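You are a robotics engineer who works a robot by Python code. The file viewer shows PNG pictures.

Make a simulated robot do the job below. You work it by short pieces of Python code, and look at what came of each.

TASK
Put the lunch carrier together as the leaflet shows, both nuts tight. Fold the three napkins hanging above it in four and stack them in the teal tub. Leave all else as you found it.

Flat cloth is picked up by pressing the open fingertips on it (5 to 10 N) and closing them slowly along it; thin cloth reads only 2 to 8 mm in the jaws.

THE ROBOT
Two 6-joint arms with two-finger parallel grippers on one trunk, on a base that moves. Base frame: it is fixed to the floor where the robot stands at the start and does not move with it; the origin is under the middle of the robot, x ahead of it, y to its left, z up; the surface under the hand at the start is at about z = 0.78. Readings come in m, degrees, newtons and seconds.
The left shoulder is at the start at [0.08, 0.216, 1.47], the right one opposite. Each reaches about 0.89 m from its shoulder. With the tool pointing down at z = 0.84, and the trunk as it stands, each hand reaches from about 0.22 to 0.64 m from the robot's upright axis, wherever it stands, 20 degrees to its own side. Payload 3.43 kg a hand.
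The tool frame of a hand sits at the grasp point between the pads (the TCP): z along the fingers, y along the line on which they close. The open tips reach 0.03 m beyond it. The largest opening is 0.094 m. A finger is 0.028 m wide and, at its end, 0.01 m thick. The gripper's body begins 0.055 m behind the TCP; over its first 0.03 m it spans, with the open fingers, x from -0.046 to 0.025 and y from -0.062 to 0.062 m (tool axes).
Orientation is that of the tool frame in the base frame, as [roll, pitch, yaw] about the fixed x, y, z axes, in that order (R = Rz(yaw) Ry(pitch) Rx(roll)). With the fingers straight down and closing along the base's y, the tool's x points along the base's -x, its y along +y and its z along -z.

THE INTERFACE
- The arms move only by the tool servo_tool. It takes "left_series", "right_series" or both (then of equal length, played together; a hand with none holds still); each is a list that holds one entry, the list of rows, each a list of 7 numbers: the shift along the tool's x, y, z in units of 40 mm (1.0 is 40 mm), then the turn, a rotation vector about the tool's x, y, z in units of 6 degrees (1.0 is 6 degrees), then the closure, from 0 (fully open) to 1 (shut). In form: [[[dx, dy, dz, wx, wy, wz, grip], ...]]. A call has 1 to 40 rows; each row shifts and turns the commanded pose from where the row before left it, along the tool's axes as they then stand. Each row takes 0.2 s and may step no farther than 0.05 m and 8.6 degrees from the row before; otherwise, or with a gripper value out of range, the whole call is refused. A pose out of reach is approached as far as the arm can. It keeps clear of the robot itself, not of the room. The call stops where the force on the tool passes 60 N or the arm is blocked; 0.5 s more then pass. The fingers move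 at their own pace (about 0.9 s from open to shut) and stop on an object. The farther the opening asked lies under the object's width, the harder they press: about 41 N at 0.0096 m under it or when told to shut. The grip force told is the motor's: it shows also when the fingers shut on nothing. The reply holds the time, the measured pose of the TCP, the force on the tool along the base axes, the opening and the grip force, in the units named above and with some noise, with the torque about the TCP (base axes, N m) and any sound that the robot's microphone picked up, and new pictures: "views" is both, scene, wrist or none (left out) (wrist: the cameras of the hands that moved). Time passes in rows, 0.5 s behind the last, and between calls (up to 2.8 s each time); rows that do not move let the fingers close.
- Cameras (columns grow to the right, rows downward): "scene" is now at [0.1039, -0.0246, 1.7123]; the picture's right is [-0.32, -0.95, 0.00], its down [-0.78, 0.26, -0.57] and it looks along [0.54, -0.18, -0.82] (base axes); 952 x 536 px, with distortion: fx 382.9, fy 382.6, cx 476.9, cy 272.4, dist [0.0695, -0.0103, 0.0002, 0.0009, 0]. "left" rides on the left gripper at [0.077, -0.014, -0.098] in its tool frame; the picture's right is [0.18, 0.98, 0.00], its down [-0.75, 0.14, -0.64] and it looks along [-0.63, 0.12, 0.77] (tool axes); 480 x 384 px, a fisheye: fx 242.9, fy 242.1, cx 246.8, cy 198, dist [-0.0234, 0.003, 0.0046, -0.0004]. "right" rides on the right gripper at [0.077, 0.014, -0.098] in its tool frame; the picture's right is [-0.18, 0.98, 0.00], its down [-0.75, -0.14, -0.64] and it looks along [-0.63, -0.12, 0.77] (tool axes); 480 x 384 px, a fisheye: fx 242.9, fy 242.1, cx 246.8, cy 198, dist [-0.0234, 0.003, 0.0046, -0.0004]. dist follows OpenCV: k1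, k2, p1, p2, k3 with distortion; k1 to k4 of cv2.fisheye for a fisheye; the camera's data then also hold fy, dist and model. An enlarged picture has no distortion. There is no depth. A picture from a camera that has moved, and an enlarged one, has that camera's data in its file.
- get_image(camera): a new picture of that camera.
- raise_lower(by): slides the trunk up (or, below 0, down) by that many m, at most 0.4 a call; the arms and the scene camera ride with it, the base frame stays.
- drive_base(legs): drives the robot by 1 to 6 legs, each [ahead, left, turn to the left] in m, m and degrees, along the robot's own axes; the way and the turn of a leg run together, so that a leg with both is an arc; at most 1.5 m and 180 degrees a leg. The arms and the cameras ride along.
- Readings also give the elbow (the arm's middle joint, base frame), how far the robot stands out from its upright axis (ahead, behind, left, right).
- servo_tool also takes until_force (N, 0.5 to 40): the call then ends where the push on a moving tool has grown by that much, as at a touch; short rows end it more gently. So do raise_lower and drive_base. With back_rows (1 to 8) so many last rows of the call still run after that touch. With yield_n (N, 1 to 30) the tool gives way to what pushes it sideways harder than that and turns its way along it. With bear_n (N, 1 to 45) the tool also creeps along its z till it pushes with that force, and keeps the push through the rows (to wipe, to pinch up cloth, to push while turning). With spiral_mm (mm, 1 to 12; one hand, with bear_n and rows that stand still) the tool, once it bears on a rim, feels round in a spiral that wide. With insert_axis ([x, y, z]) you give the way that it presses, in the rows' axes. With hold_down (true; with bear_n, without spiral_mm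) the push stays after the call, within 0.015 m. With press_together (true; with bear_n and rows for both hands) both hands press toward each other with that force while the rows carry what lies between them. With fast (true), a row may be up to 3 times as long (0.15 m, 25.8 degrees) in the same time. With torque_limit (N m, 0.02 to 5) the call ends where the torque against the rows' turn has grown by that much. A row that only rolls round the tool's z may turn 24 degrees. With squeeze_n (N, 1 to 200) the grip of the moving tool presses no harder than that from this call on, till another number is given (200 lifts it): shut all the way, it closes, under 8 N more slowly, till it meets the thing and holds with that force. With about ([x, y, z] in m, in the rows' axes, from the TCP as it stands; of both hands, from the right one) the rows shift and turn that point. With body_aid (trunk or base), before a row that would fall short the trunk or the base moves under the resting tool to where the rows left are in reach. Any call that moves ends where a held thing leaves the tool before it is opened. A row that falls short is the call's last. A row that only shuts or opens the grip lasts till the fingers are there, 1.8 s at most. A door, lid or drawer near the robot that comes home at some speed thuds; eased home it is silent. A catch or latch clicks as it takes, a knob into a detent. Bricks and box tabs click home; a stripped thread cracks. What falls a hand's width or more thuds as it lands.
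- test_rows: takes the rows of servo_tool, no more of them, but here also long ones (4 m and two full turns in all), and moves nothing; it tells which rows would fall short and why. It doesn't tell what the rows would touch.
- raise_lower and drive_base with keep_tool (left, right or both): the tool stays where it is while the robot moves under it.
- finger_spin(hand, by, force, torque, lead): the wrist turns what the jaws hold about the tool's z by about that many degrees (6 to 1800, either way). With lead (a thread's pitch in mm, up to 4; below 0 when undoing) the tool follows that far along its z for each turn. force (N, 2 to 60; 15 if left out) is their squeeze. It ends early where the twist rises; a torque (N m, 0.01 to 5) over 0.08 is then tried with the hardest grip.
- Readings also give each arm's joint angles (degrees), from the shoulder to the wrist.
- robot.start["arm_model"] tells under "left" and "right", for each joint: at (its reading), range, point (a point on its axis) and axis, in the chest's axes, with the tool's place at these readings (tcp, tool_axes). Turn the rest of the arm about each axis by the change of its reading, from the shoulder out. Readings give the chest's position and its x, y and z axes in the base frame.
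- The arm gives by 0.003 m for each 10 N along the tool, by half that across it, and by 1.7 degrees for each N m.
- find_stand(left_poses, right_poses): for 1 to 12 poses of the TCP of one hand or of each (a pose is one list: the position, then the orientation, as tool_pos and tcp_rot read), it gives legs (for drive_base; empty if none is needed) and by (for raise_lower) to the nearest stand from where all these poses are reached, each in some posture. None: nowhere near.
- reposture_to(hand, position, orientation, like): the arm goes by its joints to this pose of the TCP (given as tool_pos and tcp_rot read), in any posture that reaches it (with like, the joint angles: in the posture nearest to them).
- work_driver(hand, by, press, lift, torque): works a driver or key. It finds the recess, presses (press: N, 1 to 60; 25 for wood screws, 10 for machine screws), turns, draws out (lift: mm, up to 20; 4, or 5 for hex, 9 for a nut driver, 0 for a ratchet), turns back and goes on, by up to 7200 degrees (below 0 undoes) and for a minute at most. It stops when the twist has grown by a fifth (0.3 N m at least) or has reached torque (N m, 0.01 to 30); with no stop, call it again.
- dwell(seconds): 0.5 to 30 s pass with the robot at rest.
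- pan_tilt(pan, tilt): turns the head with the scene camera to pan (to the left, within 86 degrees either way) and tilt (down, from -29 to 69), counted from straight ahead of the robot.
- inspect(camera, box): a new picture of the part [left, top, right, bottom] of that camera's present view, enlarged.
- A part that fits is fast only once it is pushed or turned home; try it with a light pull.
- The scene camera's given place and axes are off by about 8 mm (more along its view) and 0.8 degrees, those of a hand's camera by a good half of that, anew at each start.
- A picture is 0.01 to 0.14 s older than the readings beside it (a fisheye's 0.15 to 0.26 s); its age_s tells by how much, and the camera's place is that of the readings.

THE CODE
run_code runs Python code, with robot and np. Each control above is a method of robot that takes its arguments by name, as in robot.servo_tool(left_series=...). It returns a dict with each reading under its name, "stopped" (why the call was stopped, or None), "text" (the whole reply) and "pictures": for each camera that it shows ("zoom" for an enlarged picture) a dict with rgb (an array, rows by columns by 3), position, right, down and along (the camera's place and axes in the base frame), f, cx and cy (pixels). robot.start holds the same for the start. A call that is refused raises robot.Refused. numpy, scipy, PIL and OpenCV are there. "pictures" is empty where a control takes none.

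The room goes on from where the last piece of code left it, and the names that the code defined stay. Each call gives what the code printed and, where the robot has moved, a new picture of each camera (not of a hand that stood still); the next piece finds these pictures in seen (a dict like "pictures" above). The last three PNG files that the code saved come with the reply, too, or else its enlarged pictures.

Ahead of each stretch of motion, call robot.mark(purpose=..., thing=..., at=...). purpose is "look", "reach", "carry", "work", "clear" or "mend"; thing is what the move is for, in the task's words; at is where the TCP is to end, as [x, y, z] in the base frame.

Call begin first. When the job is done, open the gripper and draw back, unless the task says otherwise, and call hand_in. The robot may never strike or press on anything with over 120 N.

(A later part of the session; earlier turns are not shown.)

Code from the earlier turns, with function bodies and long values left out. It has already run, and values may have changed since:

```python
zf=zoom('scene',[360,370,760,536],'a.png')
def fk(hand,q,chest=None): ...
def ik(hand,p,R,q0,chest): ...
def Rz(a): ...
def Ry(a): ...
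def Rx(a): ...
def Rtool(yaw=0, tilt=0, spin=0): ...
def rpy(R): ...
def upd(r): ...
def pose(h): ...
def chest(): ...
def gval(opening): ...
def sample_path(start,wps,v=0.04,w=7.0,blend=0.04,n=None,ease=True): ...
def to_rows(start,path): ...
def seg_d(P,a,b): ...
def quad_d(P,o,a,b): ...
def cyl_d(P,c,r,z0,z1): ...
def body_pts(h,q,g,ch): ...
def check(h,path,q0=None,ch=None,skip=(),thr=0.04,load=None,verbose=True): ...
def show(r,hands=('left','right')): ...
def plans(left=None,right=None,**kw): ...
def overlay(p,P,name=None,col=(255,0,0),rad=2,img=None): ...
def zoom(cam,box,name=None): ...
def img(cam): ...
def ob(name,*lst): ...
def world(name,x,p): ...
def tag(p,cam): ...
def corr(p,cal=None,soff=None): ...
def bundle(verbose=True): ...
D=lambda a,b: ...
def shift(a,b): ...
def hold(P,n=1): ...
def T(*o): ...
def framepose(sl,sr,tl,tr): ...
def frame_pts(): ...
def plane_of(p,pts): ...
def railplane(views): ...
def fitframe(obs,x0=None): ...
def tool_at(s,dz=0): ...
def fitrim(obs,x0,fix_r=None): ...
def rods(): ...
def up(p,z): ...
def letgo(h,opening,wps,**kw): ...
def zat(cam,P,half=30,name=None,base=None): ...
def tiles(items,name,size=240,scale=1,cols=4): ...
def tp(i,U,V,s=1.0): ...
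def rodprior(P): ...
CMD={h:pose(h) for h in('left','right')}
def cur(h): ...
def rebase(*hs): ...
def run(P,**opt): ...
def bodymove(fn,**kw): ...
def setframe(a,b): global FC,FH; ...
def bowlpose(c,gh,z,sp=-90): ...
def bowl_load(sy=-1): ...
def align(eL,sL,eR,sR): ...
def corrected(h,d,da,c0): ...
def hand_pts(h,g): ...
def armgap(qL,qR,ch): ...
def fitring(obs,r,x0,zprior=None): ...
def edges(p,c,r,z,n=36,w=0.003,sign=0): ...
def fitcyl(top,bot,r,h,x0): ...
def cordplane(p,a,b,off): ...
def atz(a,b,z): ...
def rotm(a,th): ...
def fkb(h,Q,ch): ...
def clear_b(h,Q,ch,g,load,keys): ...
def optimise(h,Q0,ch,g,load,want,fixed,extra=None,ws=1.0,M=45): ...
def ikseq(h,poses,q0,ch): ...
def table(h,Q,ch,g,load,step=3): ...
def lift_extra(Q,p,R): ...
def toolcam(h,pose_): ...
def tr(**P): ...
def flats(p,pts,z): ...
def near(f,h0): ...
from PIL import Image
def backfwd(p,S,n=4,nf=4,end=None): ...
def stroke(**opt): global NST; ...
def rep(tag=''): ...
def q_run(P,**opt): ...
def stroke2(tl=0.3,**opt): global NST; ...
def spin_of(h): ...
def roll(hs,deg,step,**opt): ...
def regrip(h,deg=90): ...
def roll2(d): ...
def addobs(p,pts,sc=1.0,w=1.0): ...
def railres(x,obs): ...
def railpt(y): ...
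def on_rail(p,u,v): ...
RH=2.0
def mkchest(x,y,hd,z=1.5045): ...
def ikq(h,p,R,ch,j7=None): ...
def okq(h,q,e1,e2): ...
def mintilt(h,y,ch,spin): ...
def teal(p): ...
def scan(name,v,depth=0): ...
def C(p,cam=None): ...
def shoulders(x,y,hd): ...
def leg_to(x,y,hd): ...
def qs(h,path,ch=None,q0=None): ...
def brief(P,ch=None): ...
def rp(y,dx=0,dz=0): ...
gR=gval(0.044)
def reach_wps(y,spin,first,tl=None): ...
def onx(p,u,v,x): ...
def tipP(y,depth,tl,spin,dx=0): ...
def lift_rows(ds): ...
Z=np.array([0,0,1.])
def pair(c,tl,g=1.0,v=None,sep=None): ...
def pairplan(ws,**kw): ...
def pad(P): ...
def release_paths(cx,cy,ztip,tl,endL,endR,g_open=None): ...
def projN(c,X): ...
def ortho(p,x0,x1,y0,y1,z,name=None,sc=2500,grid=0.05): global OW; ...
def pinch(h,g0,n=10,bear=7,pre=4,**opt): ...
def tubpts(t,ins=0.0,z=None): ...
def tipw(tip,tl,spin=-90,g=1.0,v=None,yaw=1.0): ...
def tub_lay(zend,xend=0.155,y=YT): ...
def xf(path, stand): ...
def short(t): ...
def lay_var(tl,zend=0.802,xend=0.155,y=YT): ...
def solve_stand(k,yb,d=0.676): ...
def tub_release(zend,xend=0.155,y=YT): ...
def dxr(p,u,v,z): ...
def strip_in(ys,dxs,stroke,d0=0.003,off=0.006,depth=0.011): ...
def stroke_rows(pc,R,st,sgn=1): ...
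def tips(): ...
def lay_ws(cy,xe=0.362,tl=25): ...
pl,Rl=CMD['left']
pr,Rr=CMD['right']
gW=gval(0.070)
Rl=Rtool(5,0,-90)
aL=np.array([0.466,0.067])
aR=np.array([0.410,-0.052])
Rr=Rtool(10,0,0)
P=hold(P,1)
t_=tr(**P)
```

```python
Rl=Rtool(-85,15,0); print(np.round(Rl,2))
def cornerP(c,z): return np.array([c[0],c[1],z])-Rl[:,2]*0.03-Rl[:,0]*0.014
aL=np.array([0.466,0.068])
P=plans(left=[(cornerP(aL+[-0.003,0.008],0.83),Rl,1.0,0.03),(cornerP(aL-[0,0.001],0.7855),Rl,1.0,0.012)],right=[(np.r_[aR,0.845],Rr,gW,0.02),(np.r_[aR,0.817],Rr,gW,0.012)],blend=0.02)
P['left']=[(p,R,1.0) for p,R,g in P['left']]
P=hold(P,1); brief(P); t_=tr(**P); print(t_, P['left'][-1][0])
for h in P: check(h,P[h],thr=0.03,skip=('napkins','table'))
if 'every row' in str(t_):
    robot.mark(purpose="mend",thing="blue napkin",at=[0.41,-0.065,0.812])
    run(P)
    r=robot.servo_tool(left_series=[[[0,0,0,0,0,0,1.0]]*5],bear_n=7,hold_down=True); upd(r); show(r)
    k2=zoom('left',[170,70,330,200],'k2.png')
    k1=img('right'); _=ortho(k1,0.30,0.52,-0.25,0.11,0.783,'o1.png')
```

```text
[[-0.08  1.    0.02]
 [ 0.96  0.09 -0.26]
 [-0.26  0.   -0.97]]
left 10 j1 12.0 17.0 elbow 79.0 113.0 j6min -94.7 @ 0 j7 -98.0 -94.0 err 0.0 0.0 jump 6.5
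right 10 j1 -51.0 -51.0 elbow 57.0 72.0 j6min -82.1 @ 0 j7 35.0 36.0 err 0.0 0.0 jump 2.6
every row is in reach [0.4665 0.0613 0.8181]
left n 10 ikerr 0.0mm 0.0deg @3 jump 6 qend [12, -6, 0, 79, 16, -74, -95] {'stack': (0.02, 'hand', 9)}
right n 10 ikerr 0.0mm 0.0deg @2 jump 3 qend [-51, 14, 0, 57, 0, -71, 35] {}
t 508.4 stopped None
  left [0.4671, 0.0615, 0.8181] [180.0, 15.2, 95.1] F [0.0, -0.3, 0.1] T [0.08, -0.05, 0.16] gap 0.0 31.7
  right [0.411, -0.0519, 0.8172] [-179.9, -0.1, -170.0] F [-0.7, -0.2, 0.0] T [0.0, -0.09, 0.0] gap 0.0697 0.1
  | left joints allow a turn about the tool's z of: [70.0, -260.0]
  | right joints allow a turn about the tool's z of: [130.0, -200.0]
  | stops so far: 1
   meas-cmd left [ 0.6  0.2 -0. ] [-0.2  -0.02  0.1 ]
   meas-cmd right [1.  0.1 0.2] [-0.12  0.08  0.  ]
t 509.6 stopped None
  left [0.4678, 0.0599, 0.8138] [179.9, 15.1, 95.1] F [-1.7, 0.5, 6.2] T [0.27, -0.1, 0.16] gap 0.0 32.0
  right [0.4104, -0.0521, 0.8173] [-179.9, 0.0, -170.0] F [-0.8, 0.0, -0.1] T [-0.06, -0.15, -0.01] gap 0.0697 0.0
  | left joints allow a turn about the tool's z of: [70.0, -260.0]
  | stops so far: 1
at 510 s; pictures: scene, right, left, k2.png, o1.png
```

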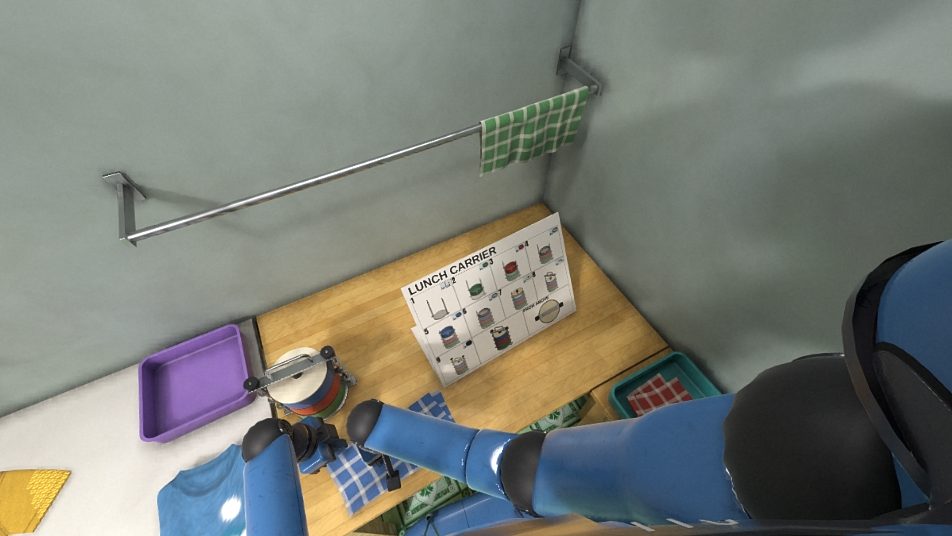

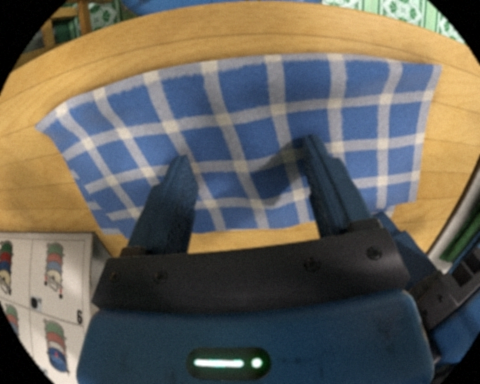

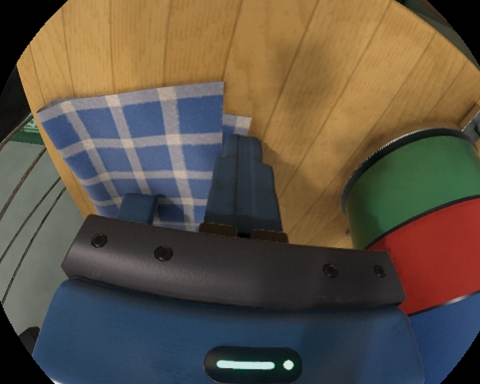

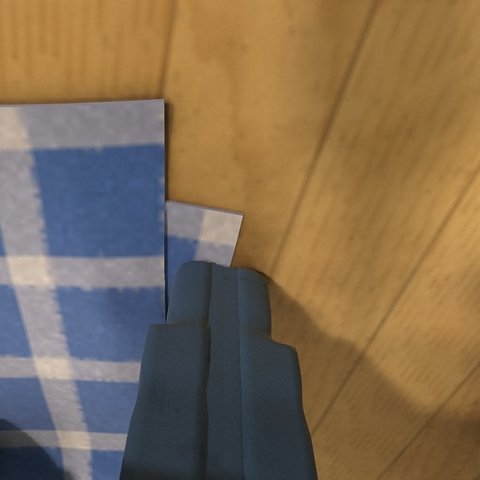

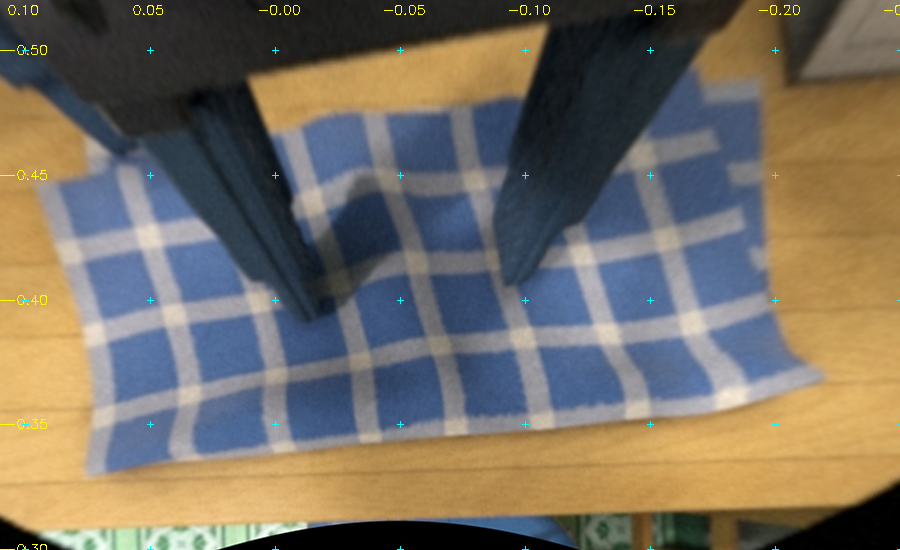

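```python
pr=CMD['right'][0].copy()
path=[(pr,Rr,gW)]*4+[(pr+np.array([0,-0.014,0])*t,Rtool(10-4*t,0,0),gW) for t in (0.2,0.4,0.6,0.8,1,1,1)]
run({'right':path},bear_n=3.5)
k2=zoom('left',[170,70,330,200],'k2.png')
k1=img('right'); _=ortho(k1,0.30,0.52,-0.25,0.11,0.783,'o1.png')
```

```text
t 512.3 stopped None
  right [0.4105, -0.0663, 0.8116] [-180.0, 0.1, -173.7] F [-0.8, 0.6, 3.3] T [0.15, 0.15, -0.1] gap 0.0697 0.1
  | right joints allow a turn about the tool's z of: [130.0, -210.0]
  | stops so far: 1
   meas-cmd right [ 0.5 -0.3 -5.4] [ 0.01 -0.1   0.3 ]
at 512 s; pictures: scene, right, k2.png, o1.png
```

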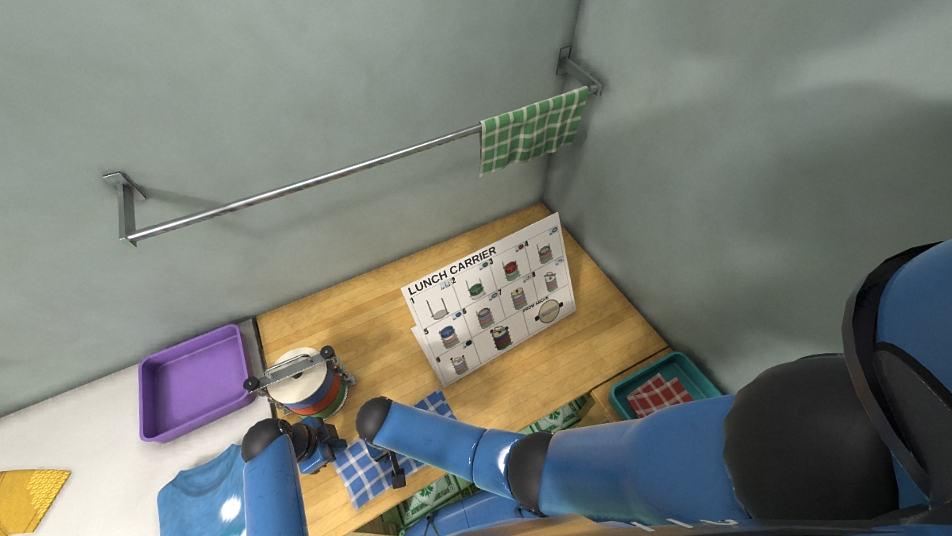

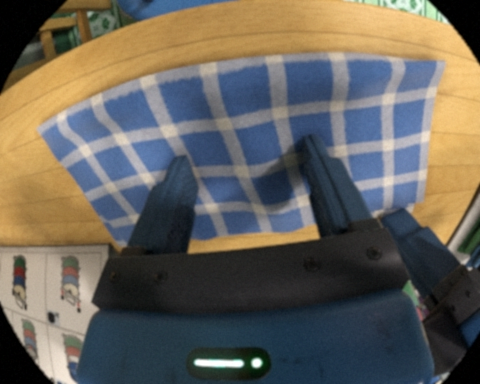

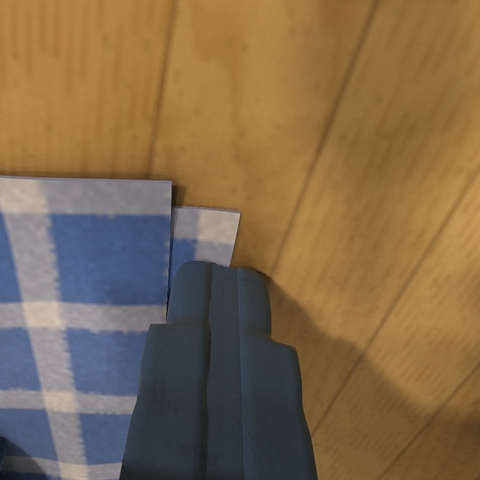

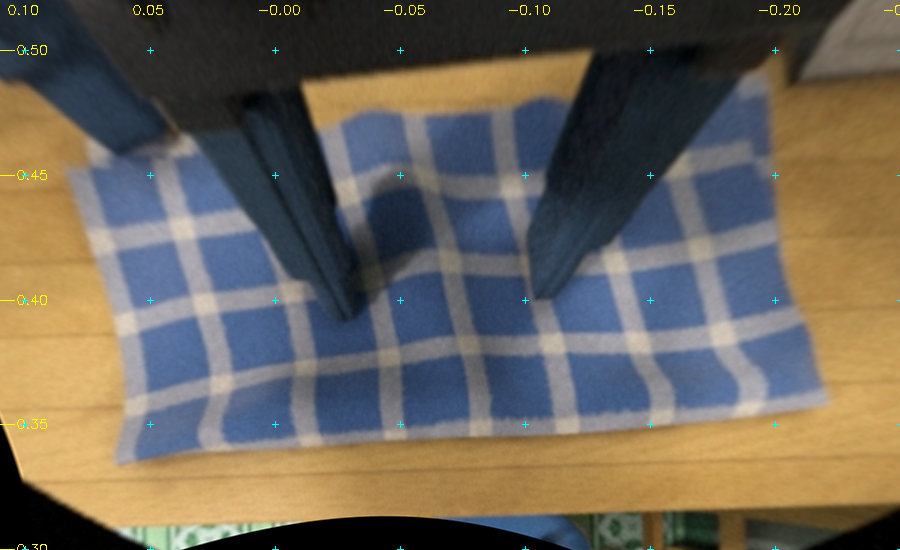

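```python
rebase('left','right')
pl,Rl=CMD['left']
robot.mark(purpose="clear",thing="blue napkin",at=[0.435,0.135,0.96])
run(plans(left=[(pl+Z*0.03+[-0.003,0.008,0],Rl,1.0,0.015),(np.array([0.435,0.135,0.96]),Rtool(RH,4,-90),gR,0.035)],blend=0.02))
robot.mark(purpose="work",thing="blue napkin",at=[0.41,-0.066,0.811])
r=pinch('right',gW,n=11,squeeze_n=41,bear=7,pre=2)
k1=img('right'); _=ortho(k1,0.30,0.52,-0.25,0.11,0.783,'o1.png')
k2=zat('left',[0.43,-0.02,0.79],half=70,name='k2.png')
k3=zoom('right',[170,40,310,180],'k3.png')
```

```text
t 514.5 stopped None
  left [0.4345, 0.1341, 0.9579] [176.1, 0.0, 91.6] F [-0.2, -1.5, 1.2] T [0.19, 0.0, -0.01] gap 0.0437 0.1
  | left joints allow a turn about the tool's z of: [70.0, -270.0]
  | stops so far: 1
   meas-cmd left [-0.5 -0.9 -2.1] [-0.   0.1 -0.4]
t 525.5 stopped None
  left [0.4346, 0.1345, 0.958] [176.0, 0.0, 91.7] F [-0.9, -2.3, 1.8] T [0.24, -0.08, 0.04] gap 0.0437 0.1
  right [0.4107, -0.0664, 0.8117] [180.0, 0.1, -173.9] F [-0.7, -0.8, 6.7] T [0.07, 0.12, 0.0] gap 0.0024 41.0
  | right joints allow a turn about the tool's z of: [130.0, -210.0]
  | stops so far: 1
at 526 s; pictures: scene, right, left, o1.png, k2.png, k3.png
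```

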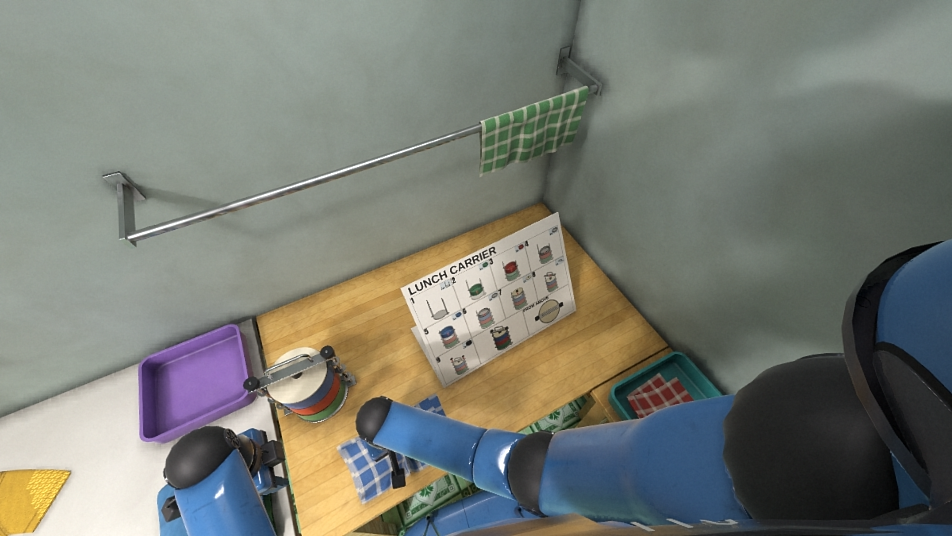

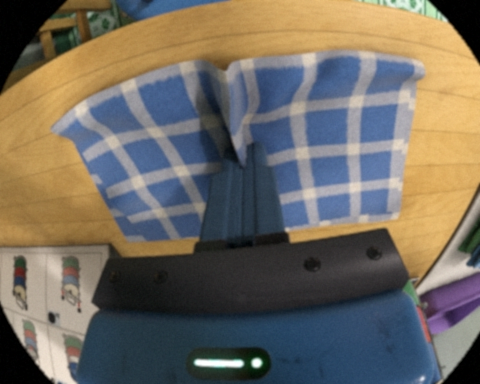

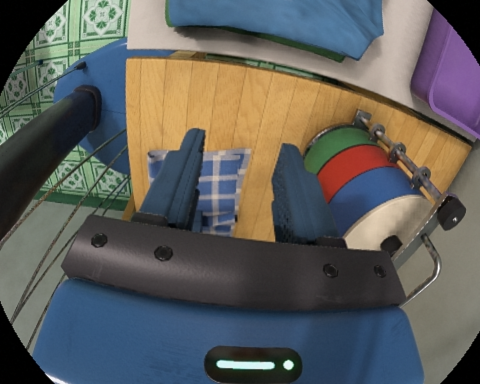

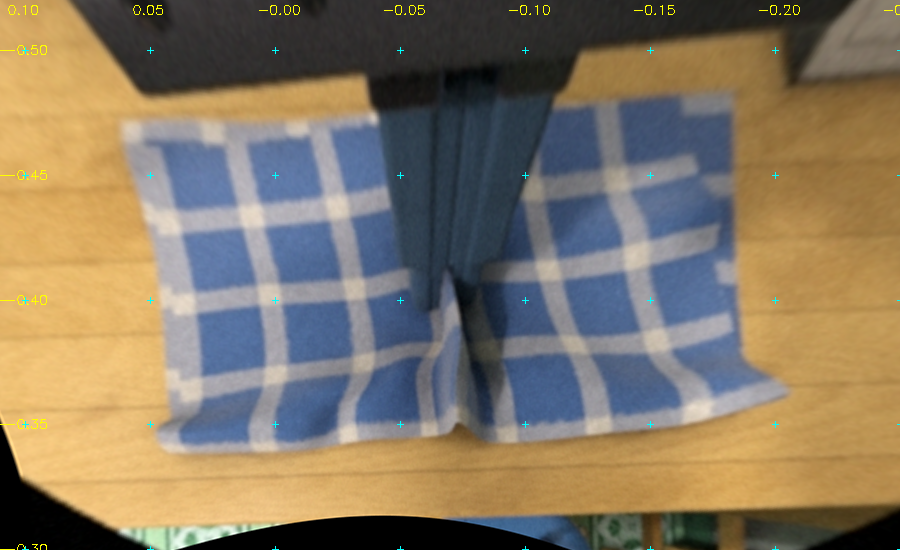

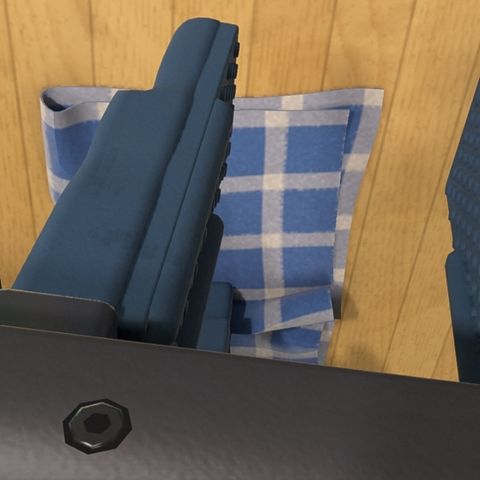

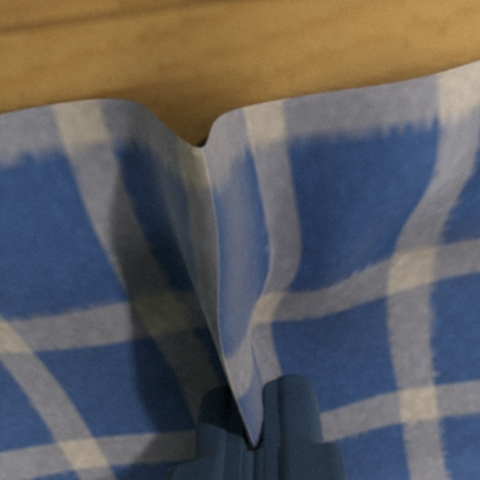

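```python
robot.mark(purpose="work",thing="blue napkin",at=[0.41,-0.066,0.99])
p0,Rr=CMD['right']; p0=p0.copy()
run(hold(plans(right=[(p0+Z*0.05,Rr,1.0,0.012)]),1))
k1=img('right'); _=ortho(k1,0.30,0.52,-0.25,0.11,0.783,'o1.png')
k2=zat('left',[0.43,-0.02,0.79],half=70,name='k2.png')
```

```text
t 527.1 stopped None
  right [0.4109, -0.0669, 0.8596] [179.9, 0.1, -173.8] F [-0.9, -1.0, -1.6] T [0.2, -0.11, -0.05] gap 0.0024 41.2
  | right joints allow a turn about the tool's z of: [130.0, -210.0]
  | stops so far: 1
   meas-cmd right [ 0.2 -0.5 -2.1] [0.1  0.01 0.1 ]
at 527 s; pictures: scene, right, o1.png, k2.png
```

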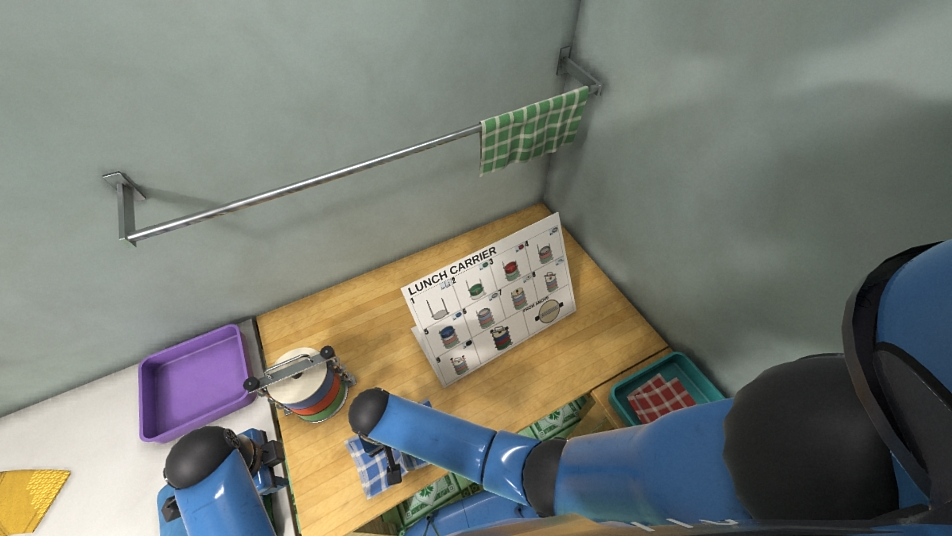

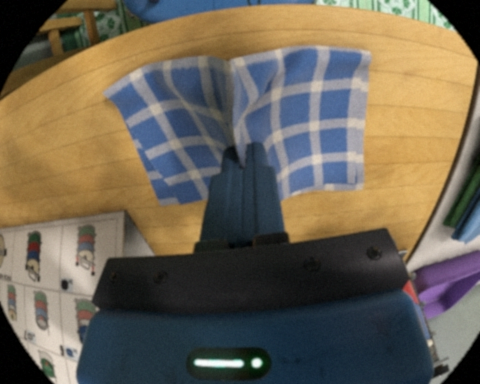

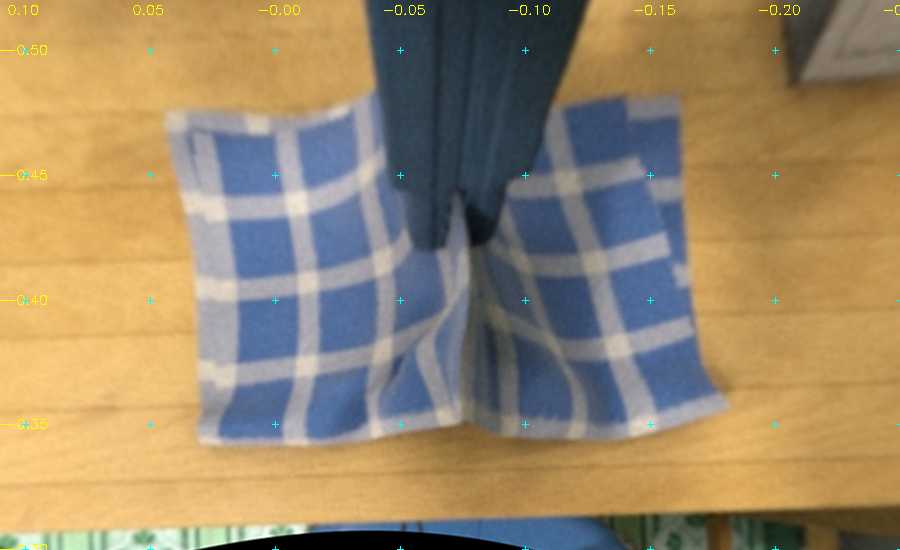

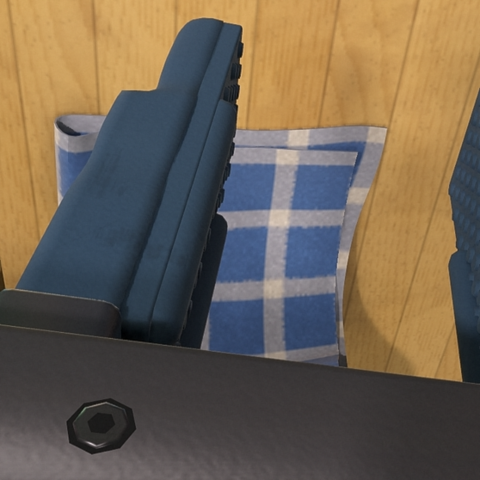

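```python
rebase('right'); p0,Rr=CMD['right']; p0=p0.copy(); YB=-0.657
def to_tub(p0,Rr,y):
    return [(np.r_[p0[:2],0.935],Rr,1.0,0.014),(np.r_[p0[:2]+[0.003,-0.02],0.992],Rr,1.0,0.022),tipw([0.42,-0.42,0.965],3,-55,v=0.04),tipw([0.405,-0.60,0.955],8,-85,v=0.035),tipw([0.378,y+0.002,0.94],10,-90,v=0.02)]
P=hold(plans(right=to_tub(p0,Rr,YB),blend=0.04),3)
brief(P); check('right',P['right'],thr=0.04,skip=('napkins',))
t_=tr(**P); print(t_)
if 'every row' in str(t_):
    robot.mark(purpose="carry",thing="blue napkin",at=[0.145,YB,0.843])
    run(P)
    m3=zat('scene',[0.30,-0.654,0.85],half=60,name='m3.png')
    k1=img('right'); Image.fromarray(k1['rgb']).resize((960,768),Image.BICUBIC).save('k1.png')
```

```text
right 30 j1 -50.0 49.0 elbow 73.0 117.0 j6min -105.9 @ 10 j7 34.0 41.0 err 0.0 0.0 jump 7.3
right n 30 ikerr 0.0mm 0.0deg @15 jump 7 qend [49, 4, 0, 97, 8, -96, 35] {}
every row is in reach
t 533.2 stopped None
  right [0.3734, -0.6541, 0.9713] [170.1, 0.0, 91.1] F [0.0, -0.4, -0.4] T [0.13, 0.14, 0.02] gap 0.0024 41.4
  | right joints allow a turn about the tool's z of: [130.0, -200.0]
  | stops so far: 1
   meas-cmd right [0.6 1.  1.8] [-0.   0.1  0.1]
at 534 s; pictures: scene, right, m3.png, k1.png
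```

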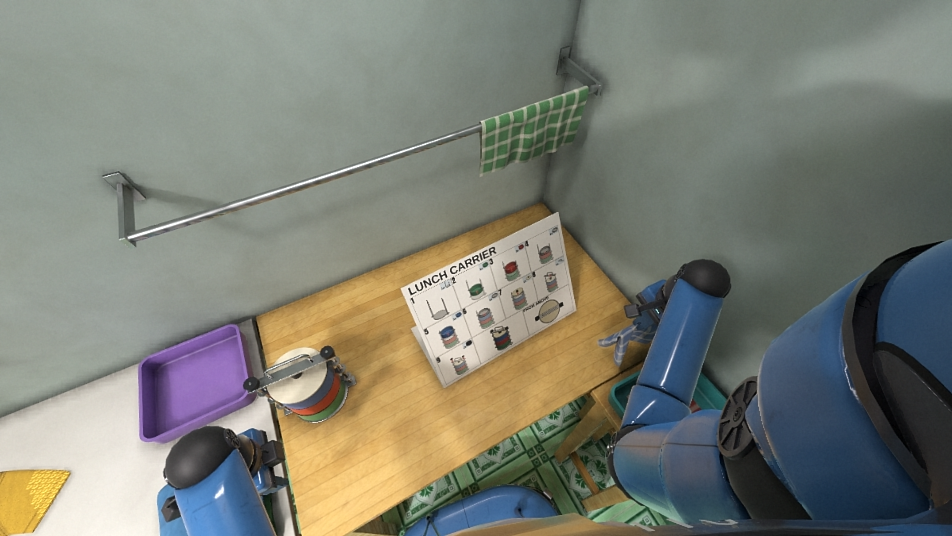

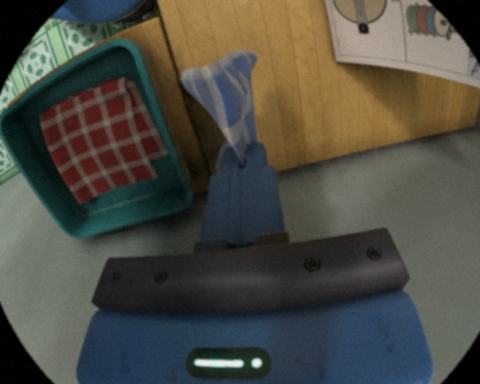

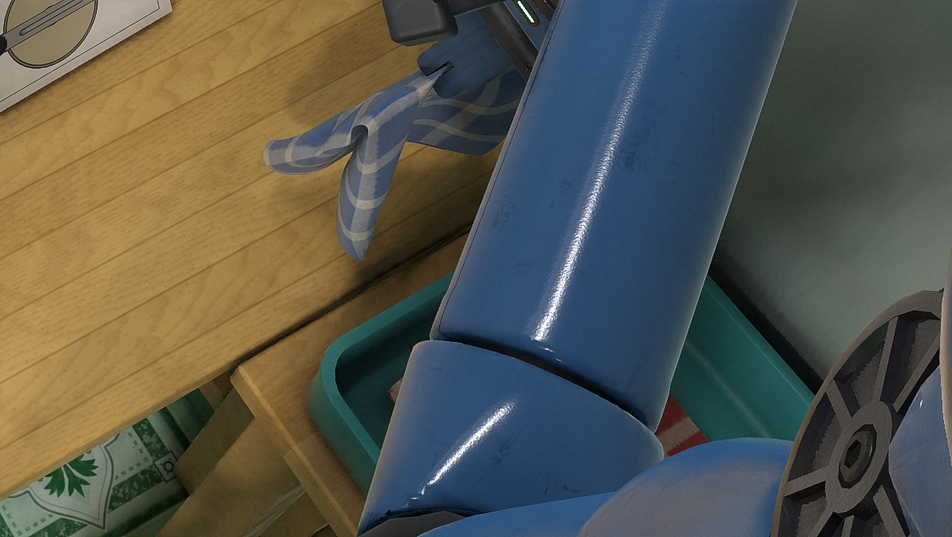

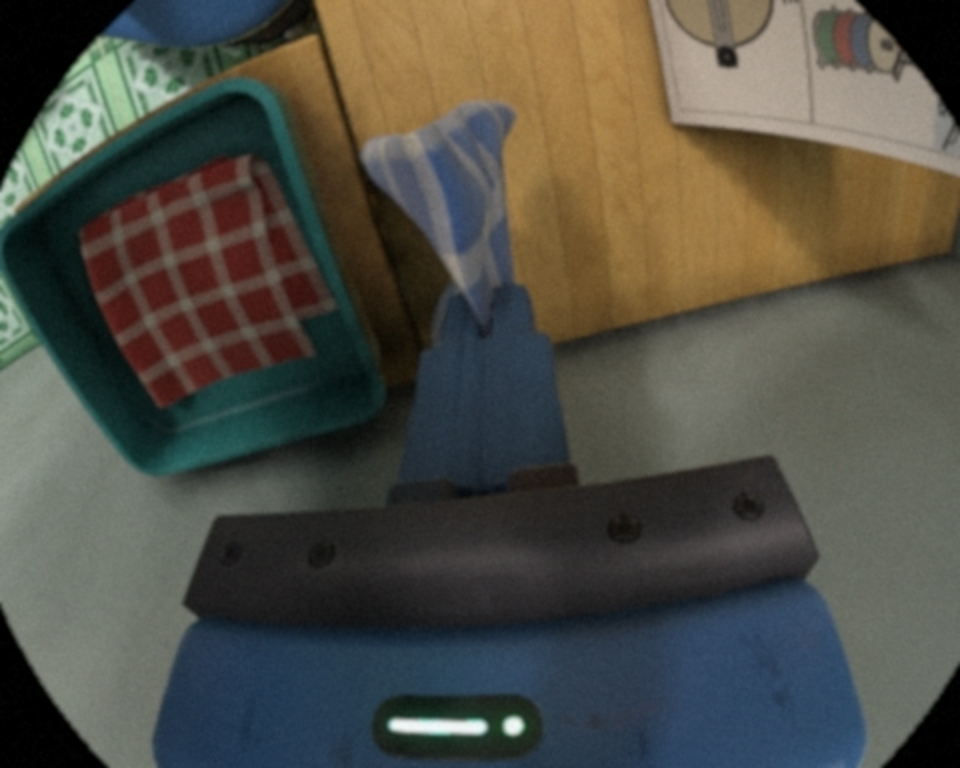

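```python
rebase('right')
def tub_lay(zend,xend=0.155,y=YB,tl=30):
    return [tipw([0.372,y+0.002,0.908],12,v=0.014),tipw([0.33,y+0.001,0.885],15,v=0.016),tipw([0.285,y+0.001,0.866],19,v=0.016),tipw([0.22,y,max(0.848,zend+0.028)],tl-5,v=0.016),tipw([xend+0.012,y,zend+0.008],tl,v=0.014),tipw([xend,y,zend],tl,v=0.008)]
def tub_release(zend,xend=0.155,y=YB,tl=30,end=None):
    g=gval(0.026); w0=tipw([xend,y,zend+0.001],tl,g=g)
    return [w0,w0]+list(sample_path(w0,[tipw([xend-0.016,y,zend+0.016],tl-9,g=g,v=0.01),tipw([xend-0.016,y,zend+0.06],8,g=g,v=0.025)]+(end or [tipw([0.20,y+0.01,0.94],4,g=gR,v=0.035)]),blend=0.02))
for tl in (30,26,22):
    P=hold(plans(right=tub_lay(0.814,tl=tl),blend=0.015),2)
    t_=tr(right=P['right']+tub_release(0.814,tl=tl)); print(tl,len(P['right']),short(t_))
    if 'every row' in str(t_): break
TLT=tl
# lowest corner of the gripper's body against the near rim
p,R,g=P['right'][-1]; print([np.round(p+R@np.array([0,s*0.062,-0.055]),3) for s in (-1,1)])
if 'every row' in str(t_):
    run(P)
    k1=img('right'); Image.fromarray(k1['rgb']).resize((960,768),Image.BICUBIC).save('k1.png')
    m3=zat('scene',[0.22,-0.654,0.80],half=60,name='m3.png')
```

```text
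30 23 OK
[array([ 0.059, -0.659,  0.857]), array([ 0.166, -0.657,  0.919])]
t 541.6 stopped None
  right [0.1398, -0.6574, 0.8389] [149.9, 0.4, 91.0] F [1.5, -1.2, 1.4] T [0.21, 0.41, 0.06] gap 0.0024 41.2
  | right joints allow a turn about the tool's z of: [190.0, -150.0]
  | stops so far: 1
   meas-cmd right [-0.2 -0.1 -1.1] [-0.4  -0.11  0.  ]
at 542 s; pictures: scene, right, k1.png, m3.png
```

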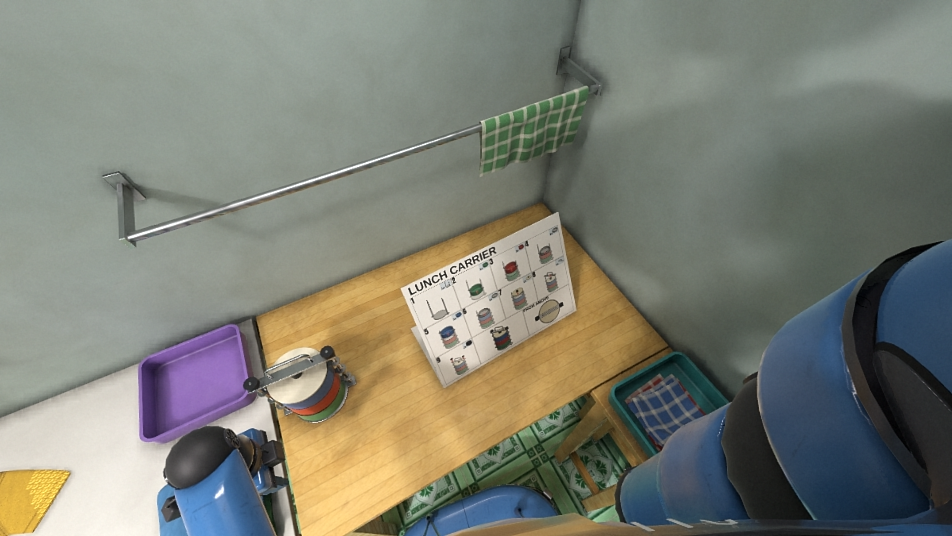

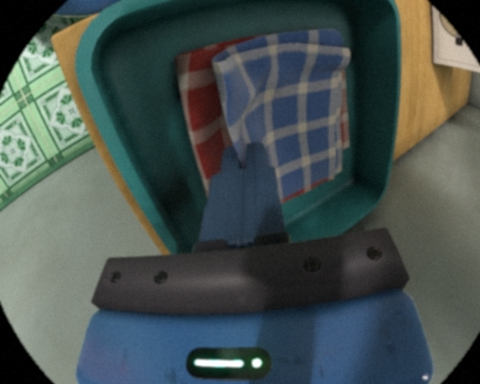

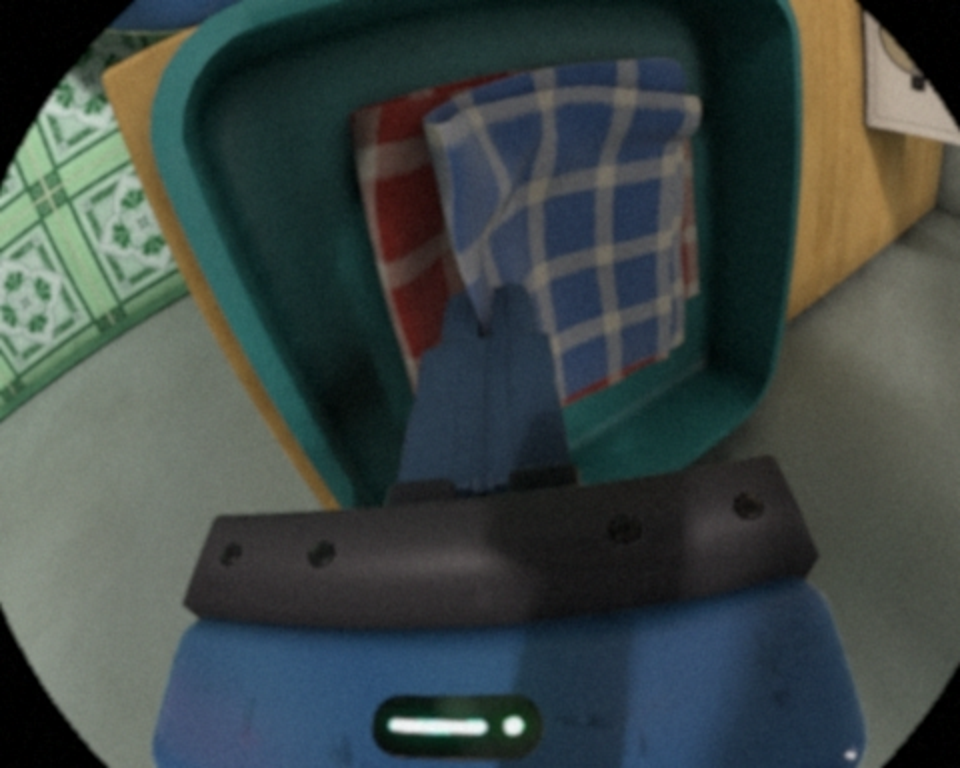

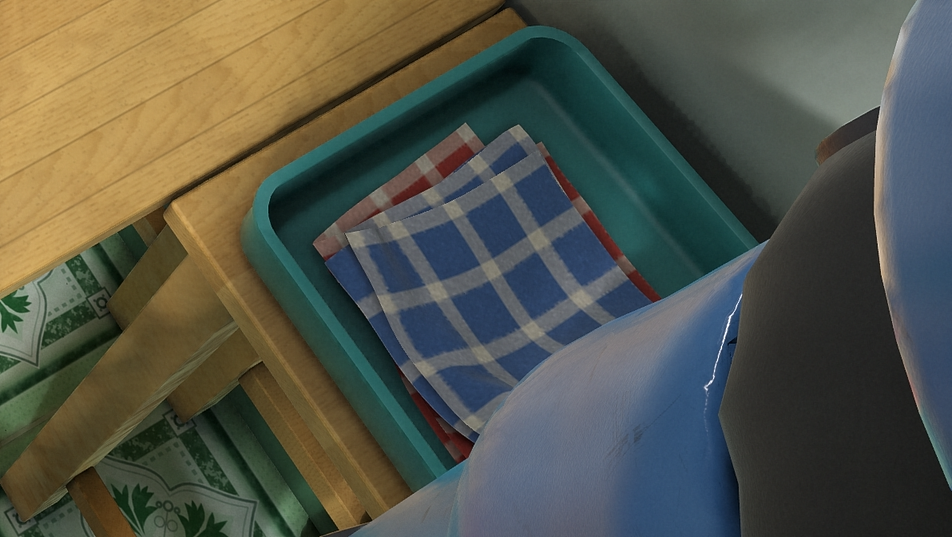

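```python
P=hold({'right':tub_release(0.814,tl=30)},2)
t_=tr(**P); print(t_)
if 'every row' in str(t_):
    robot.mark(purpose="clear",thing="blue napkin",at=[0.20,-0.647,0.97])
    run(P)
    k1=img('right'); Image.fromarray(k1['rgb']).resize((960,768),Image.BICUBIC).save('k1.png')
    _=ortho(k1,0.07,0.33,-0.79,-0.53,0.803,'o1.png')
```

```text
every row is in reach
t 544.2 stopped None
  right [0.1971, -0.6472, 0.9691] [175.6, 0.2, 90.8] F [-0.3, -0.2, -0.2] T [0.15, -0.06, -0.05] gap 0.0442 0.0
  | right joints allow a turn about the tool's z of: [160.0, -180.0]
  | stops so far: 1
   meas-cmd right [-0.8 -0.2 -0.8] [-0.19 -0.4  -0.2 ]
at 544 s; pictures: scene, right, k1.png, o1.png
```

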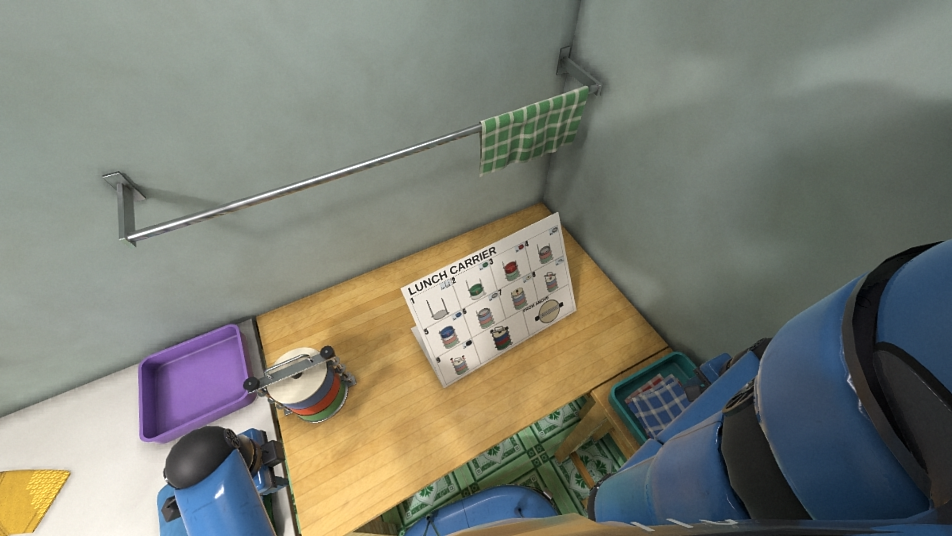

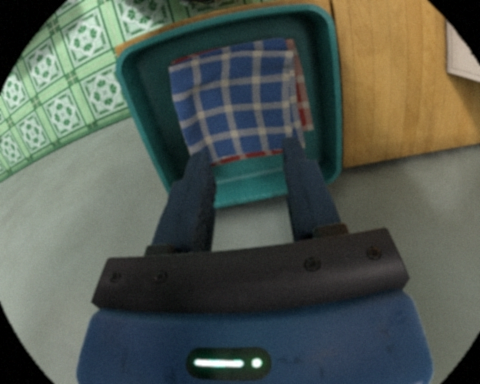

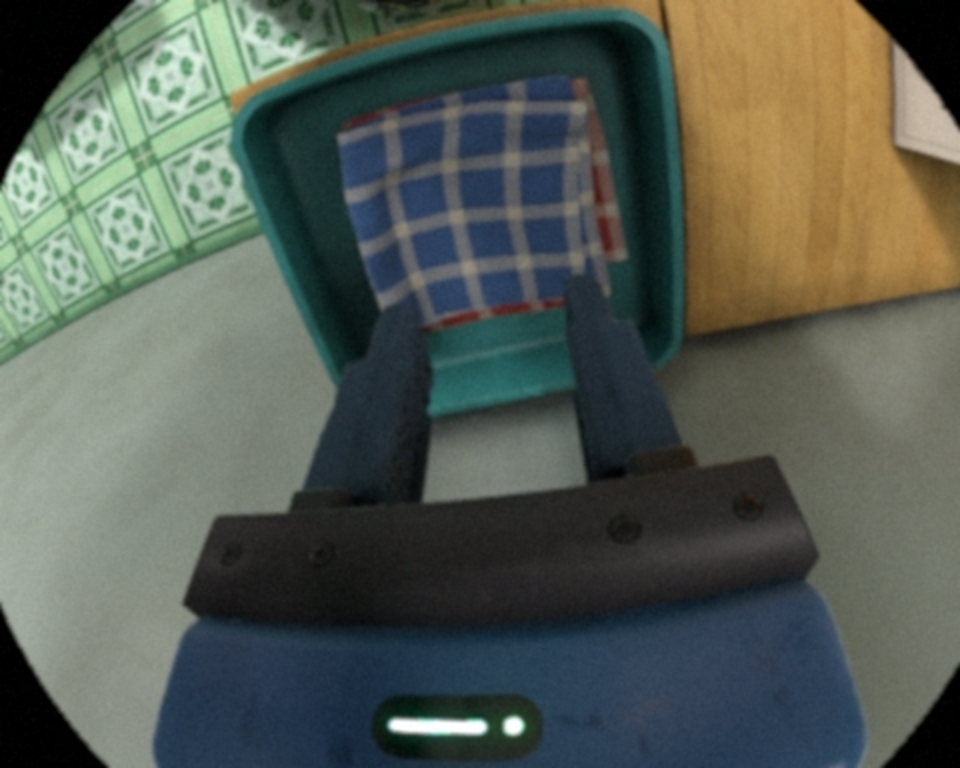

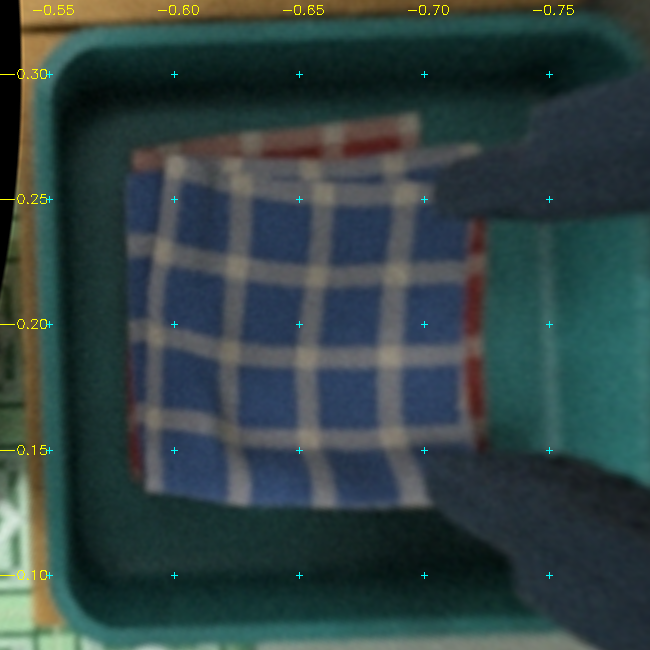

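```python
l1=img('left'); 
_=ortho(l1,-0.25,0.50,-0.45,0.30,0.20,'o1.png',sc=1000,grid=0.1)
_=ortho(zf,-0.25,0.50,-0.70,0.35,0.20,'o2.png',sc=900,grid=0.1)
for yb in (-0.17,-0.19,-0.21,-0.225): print(np.round(solve_stand('green',yb),3))
m1=zoom('scene',[470,45,630,185],'m1.png')
```

```text
[  0.193  -0.17  -18.41 ]
[  0.179  -0.19  -17.26 ]
[  0.166  -0.21  -16.154]
[  0.157  -0.225 -15.349]
at 544 s; pictures: o1.png, o2.png, m1.png
```

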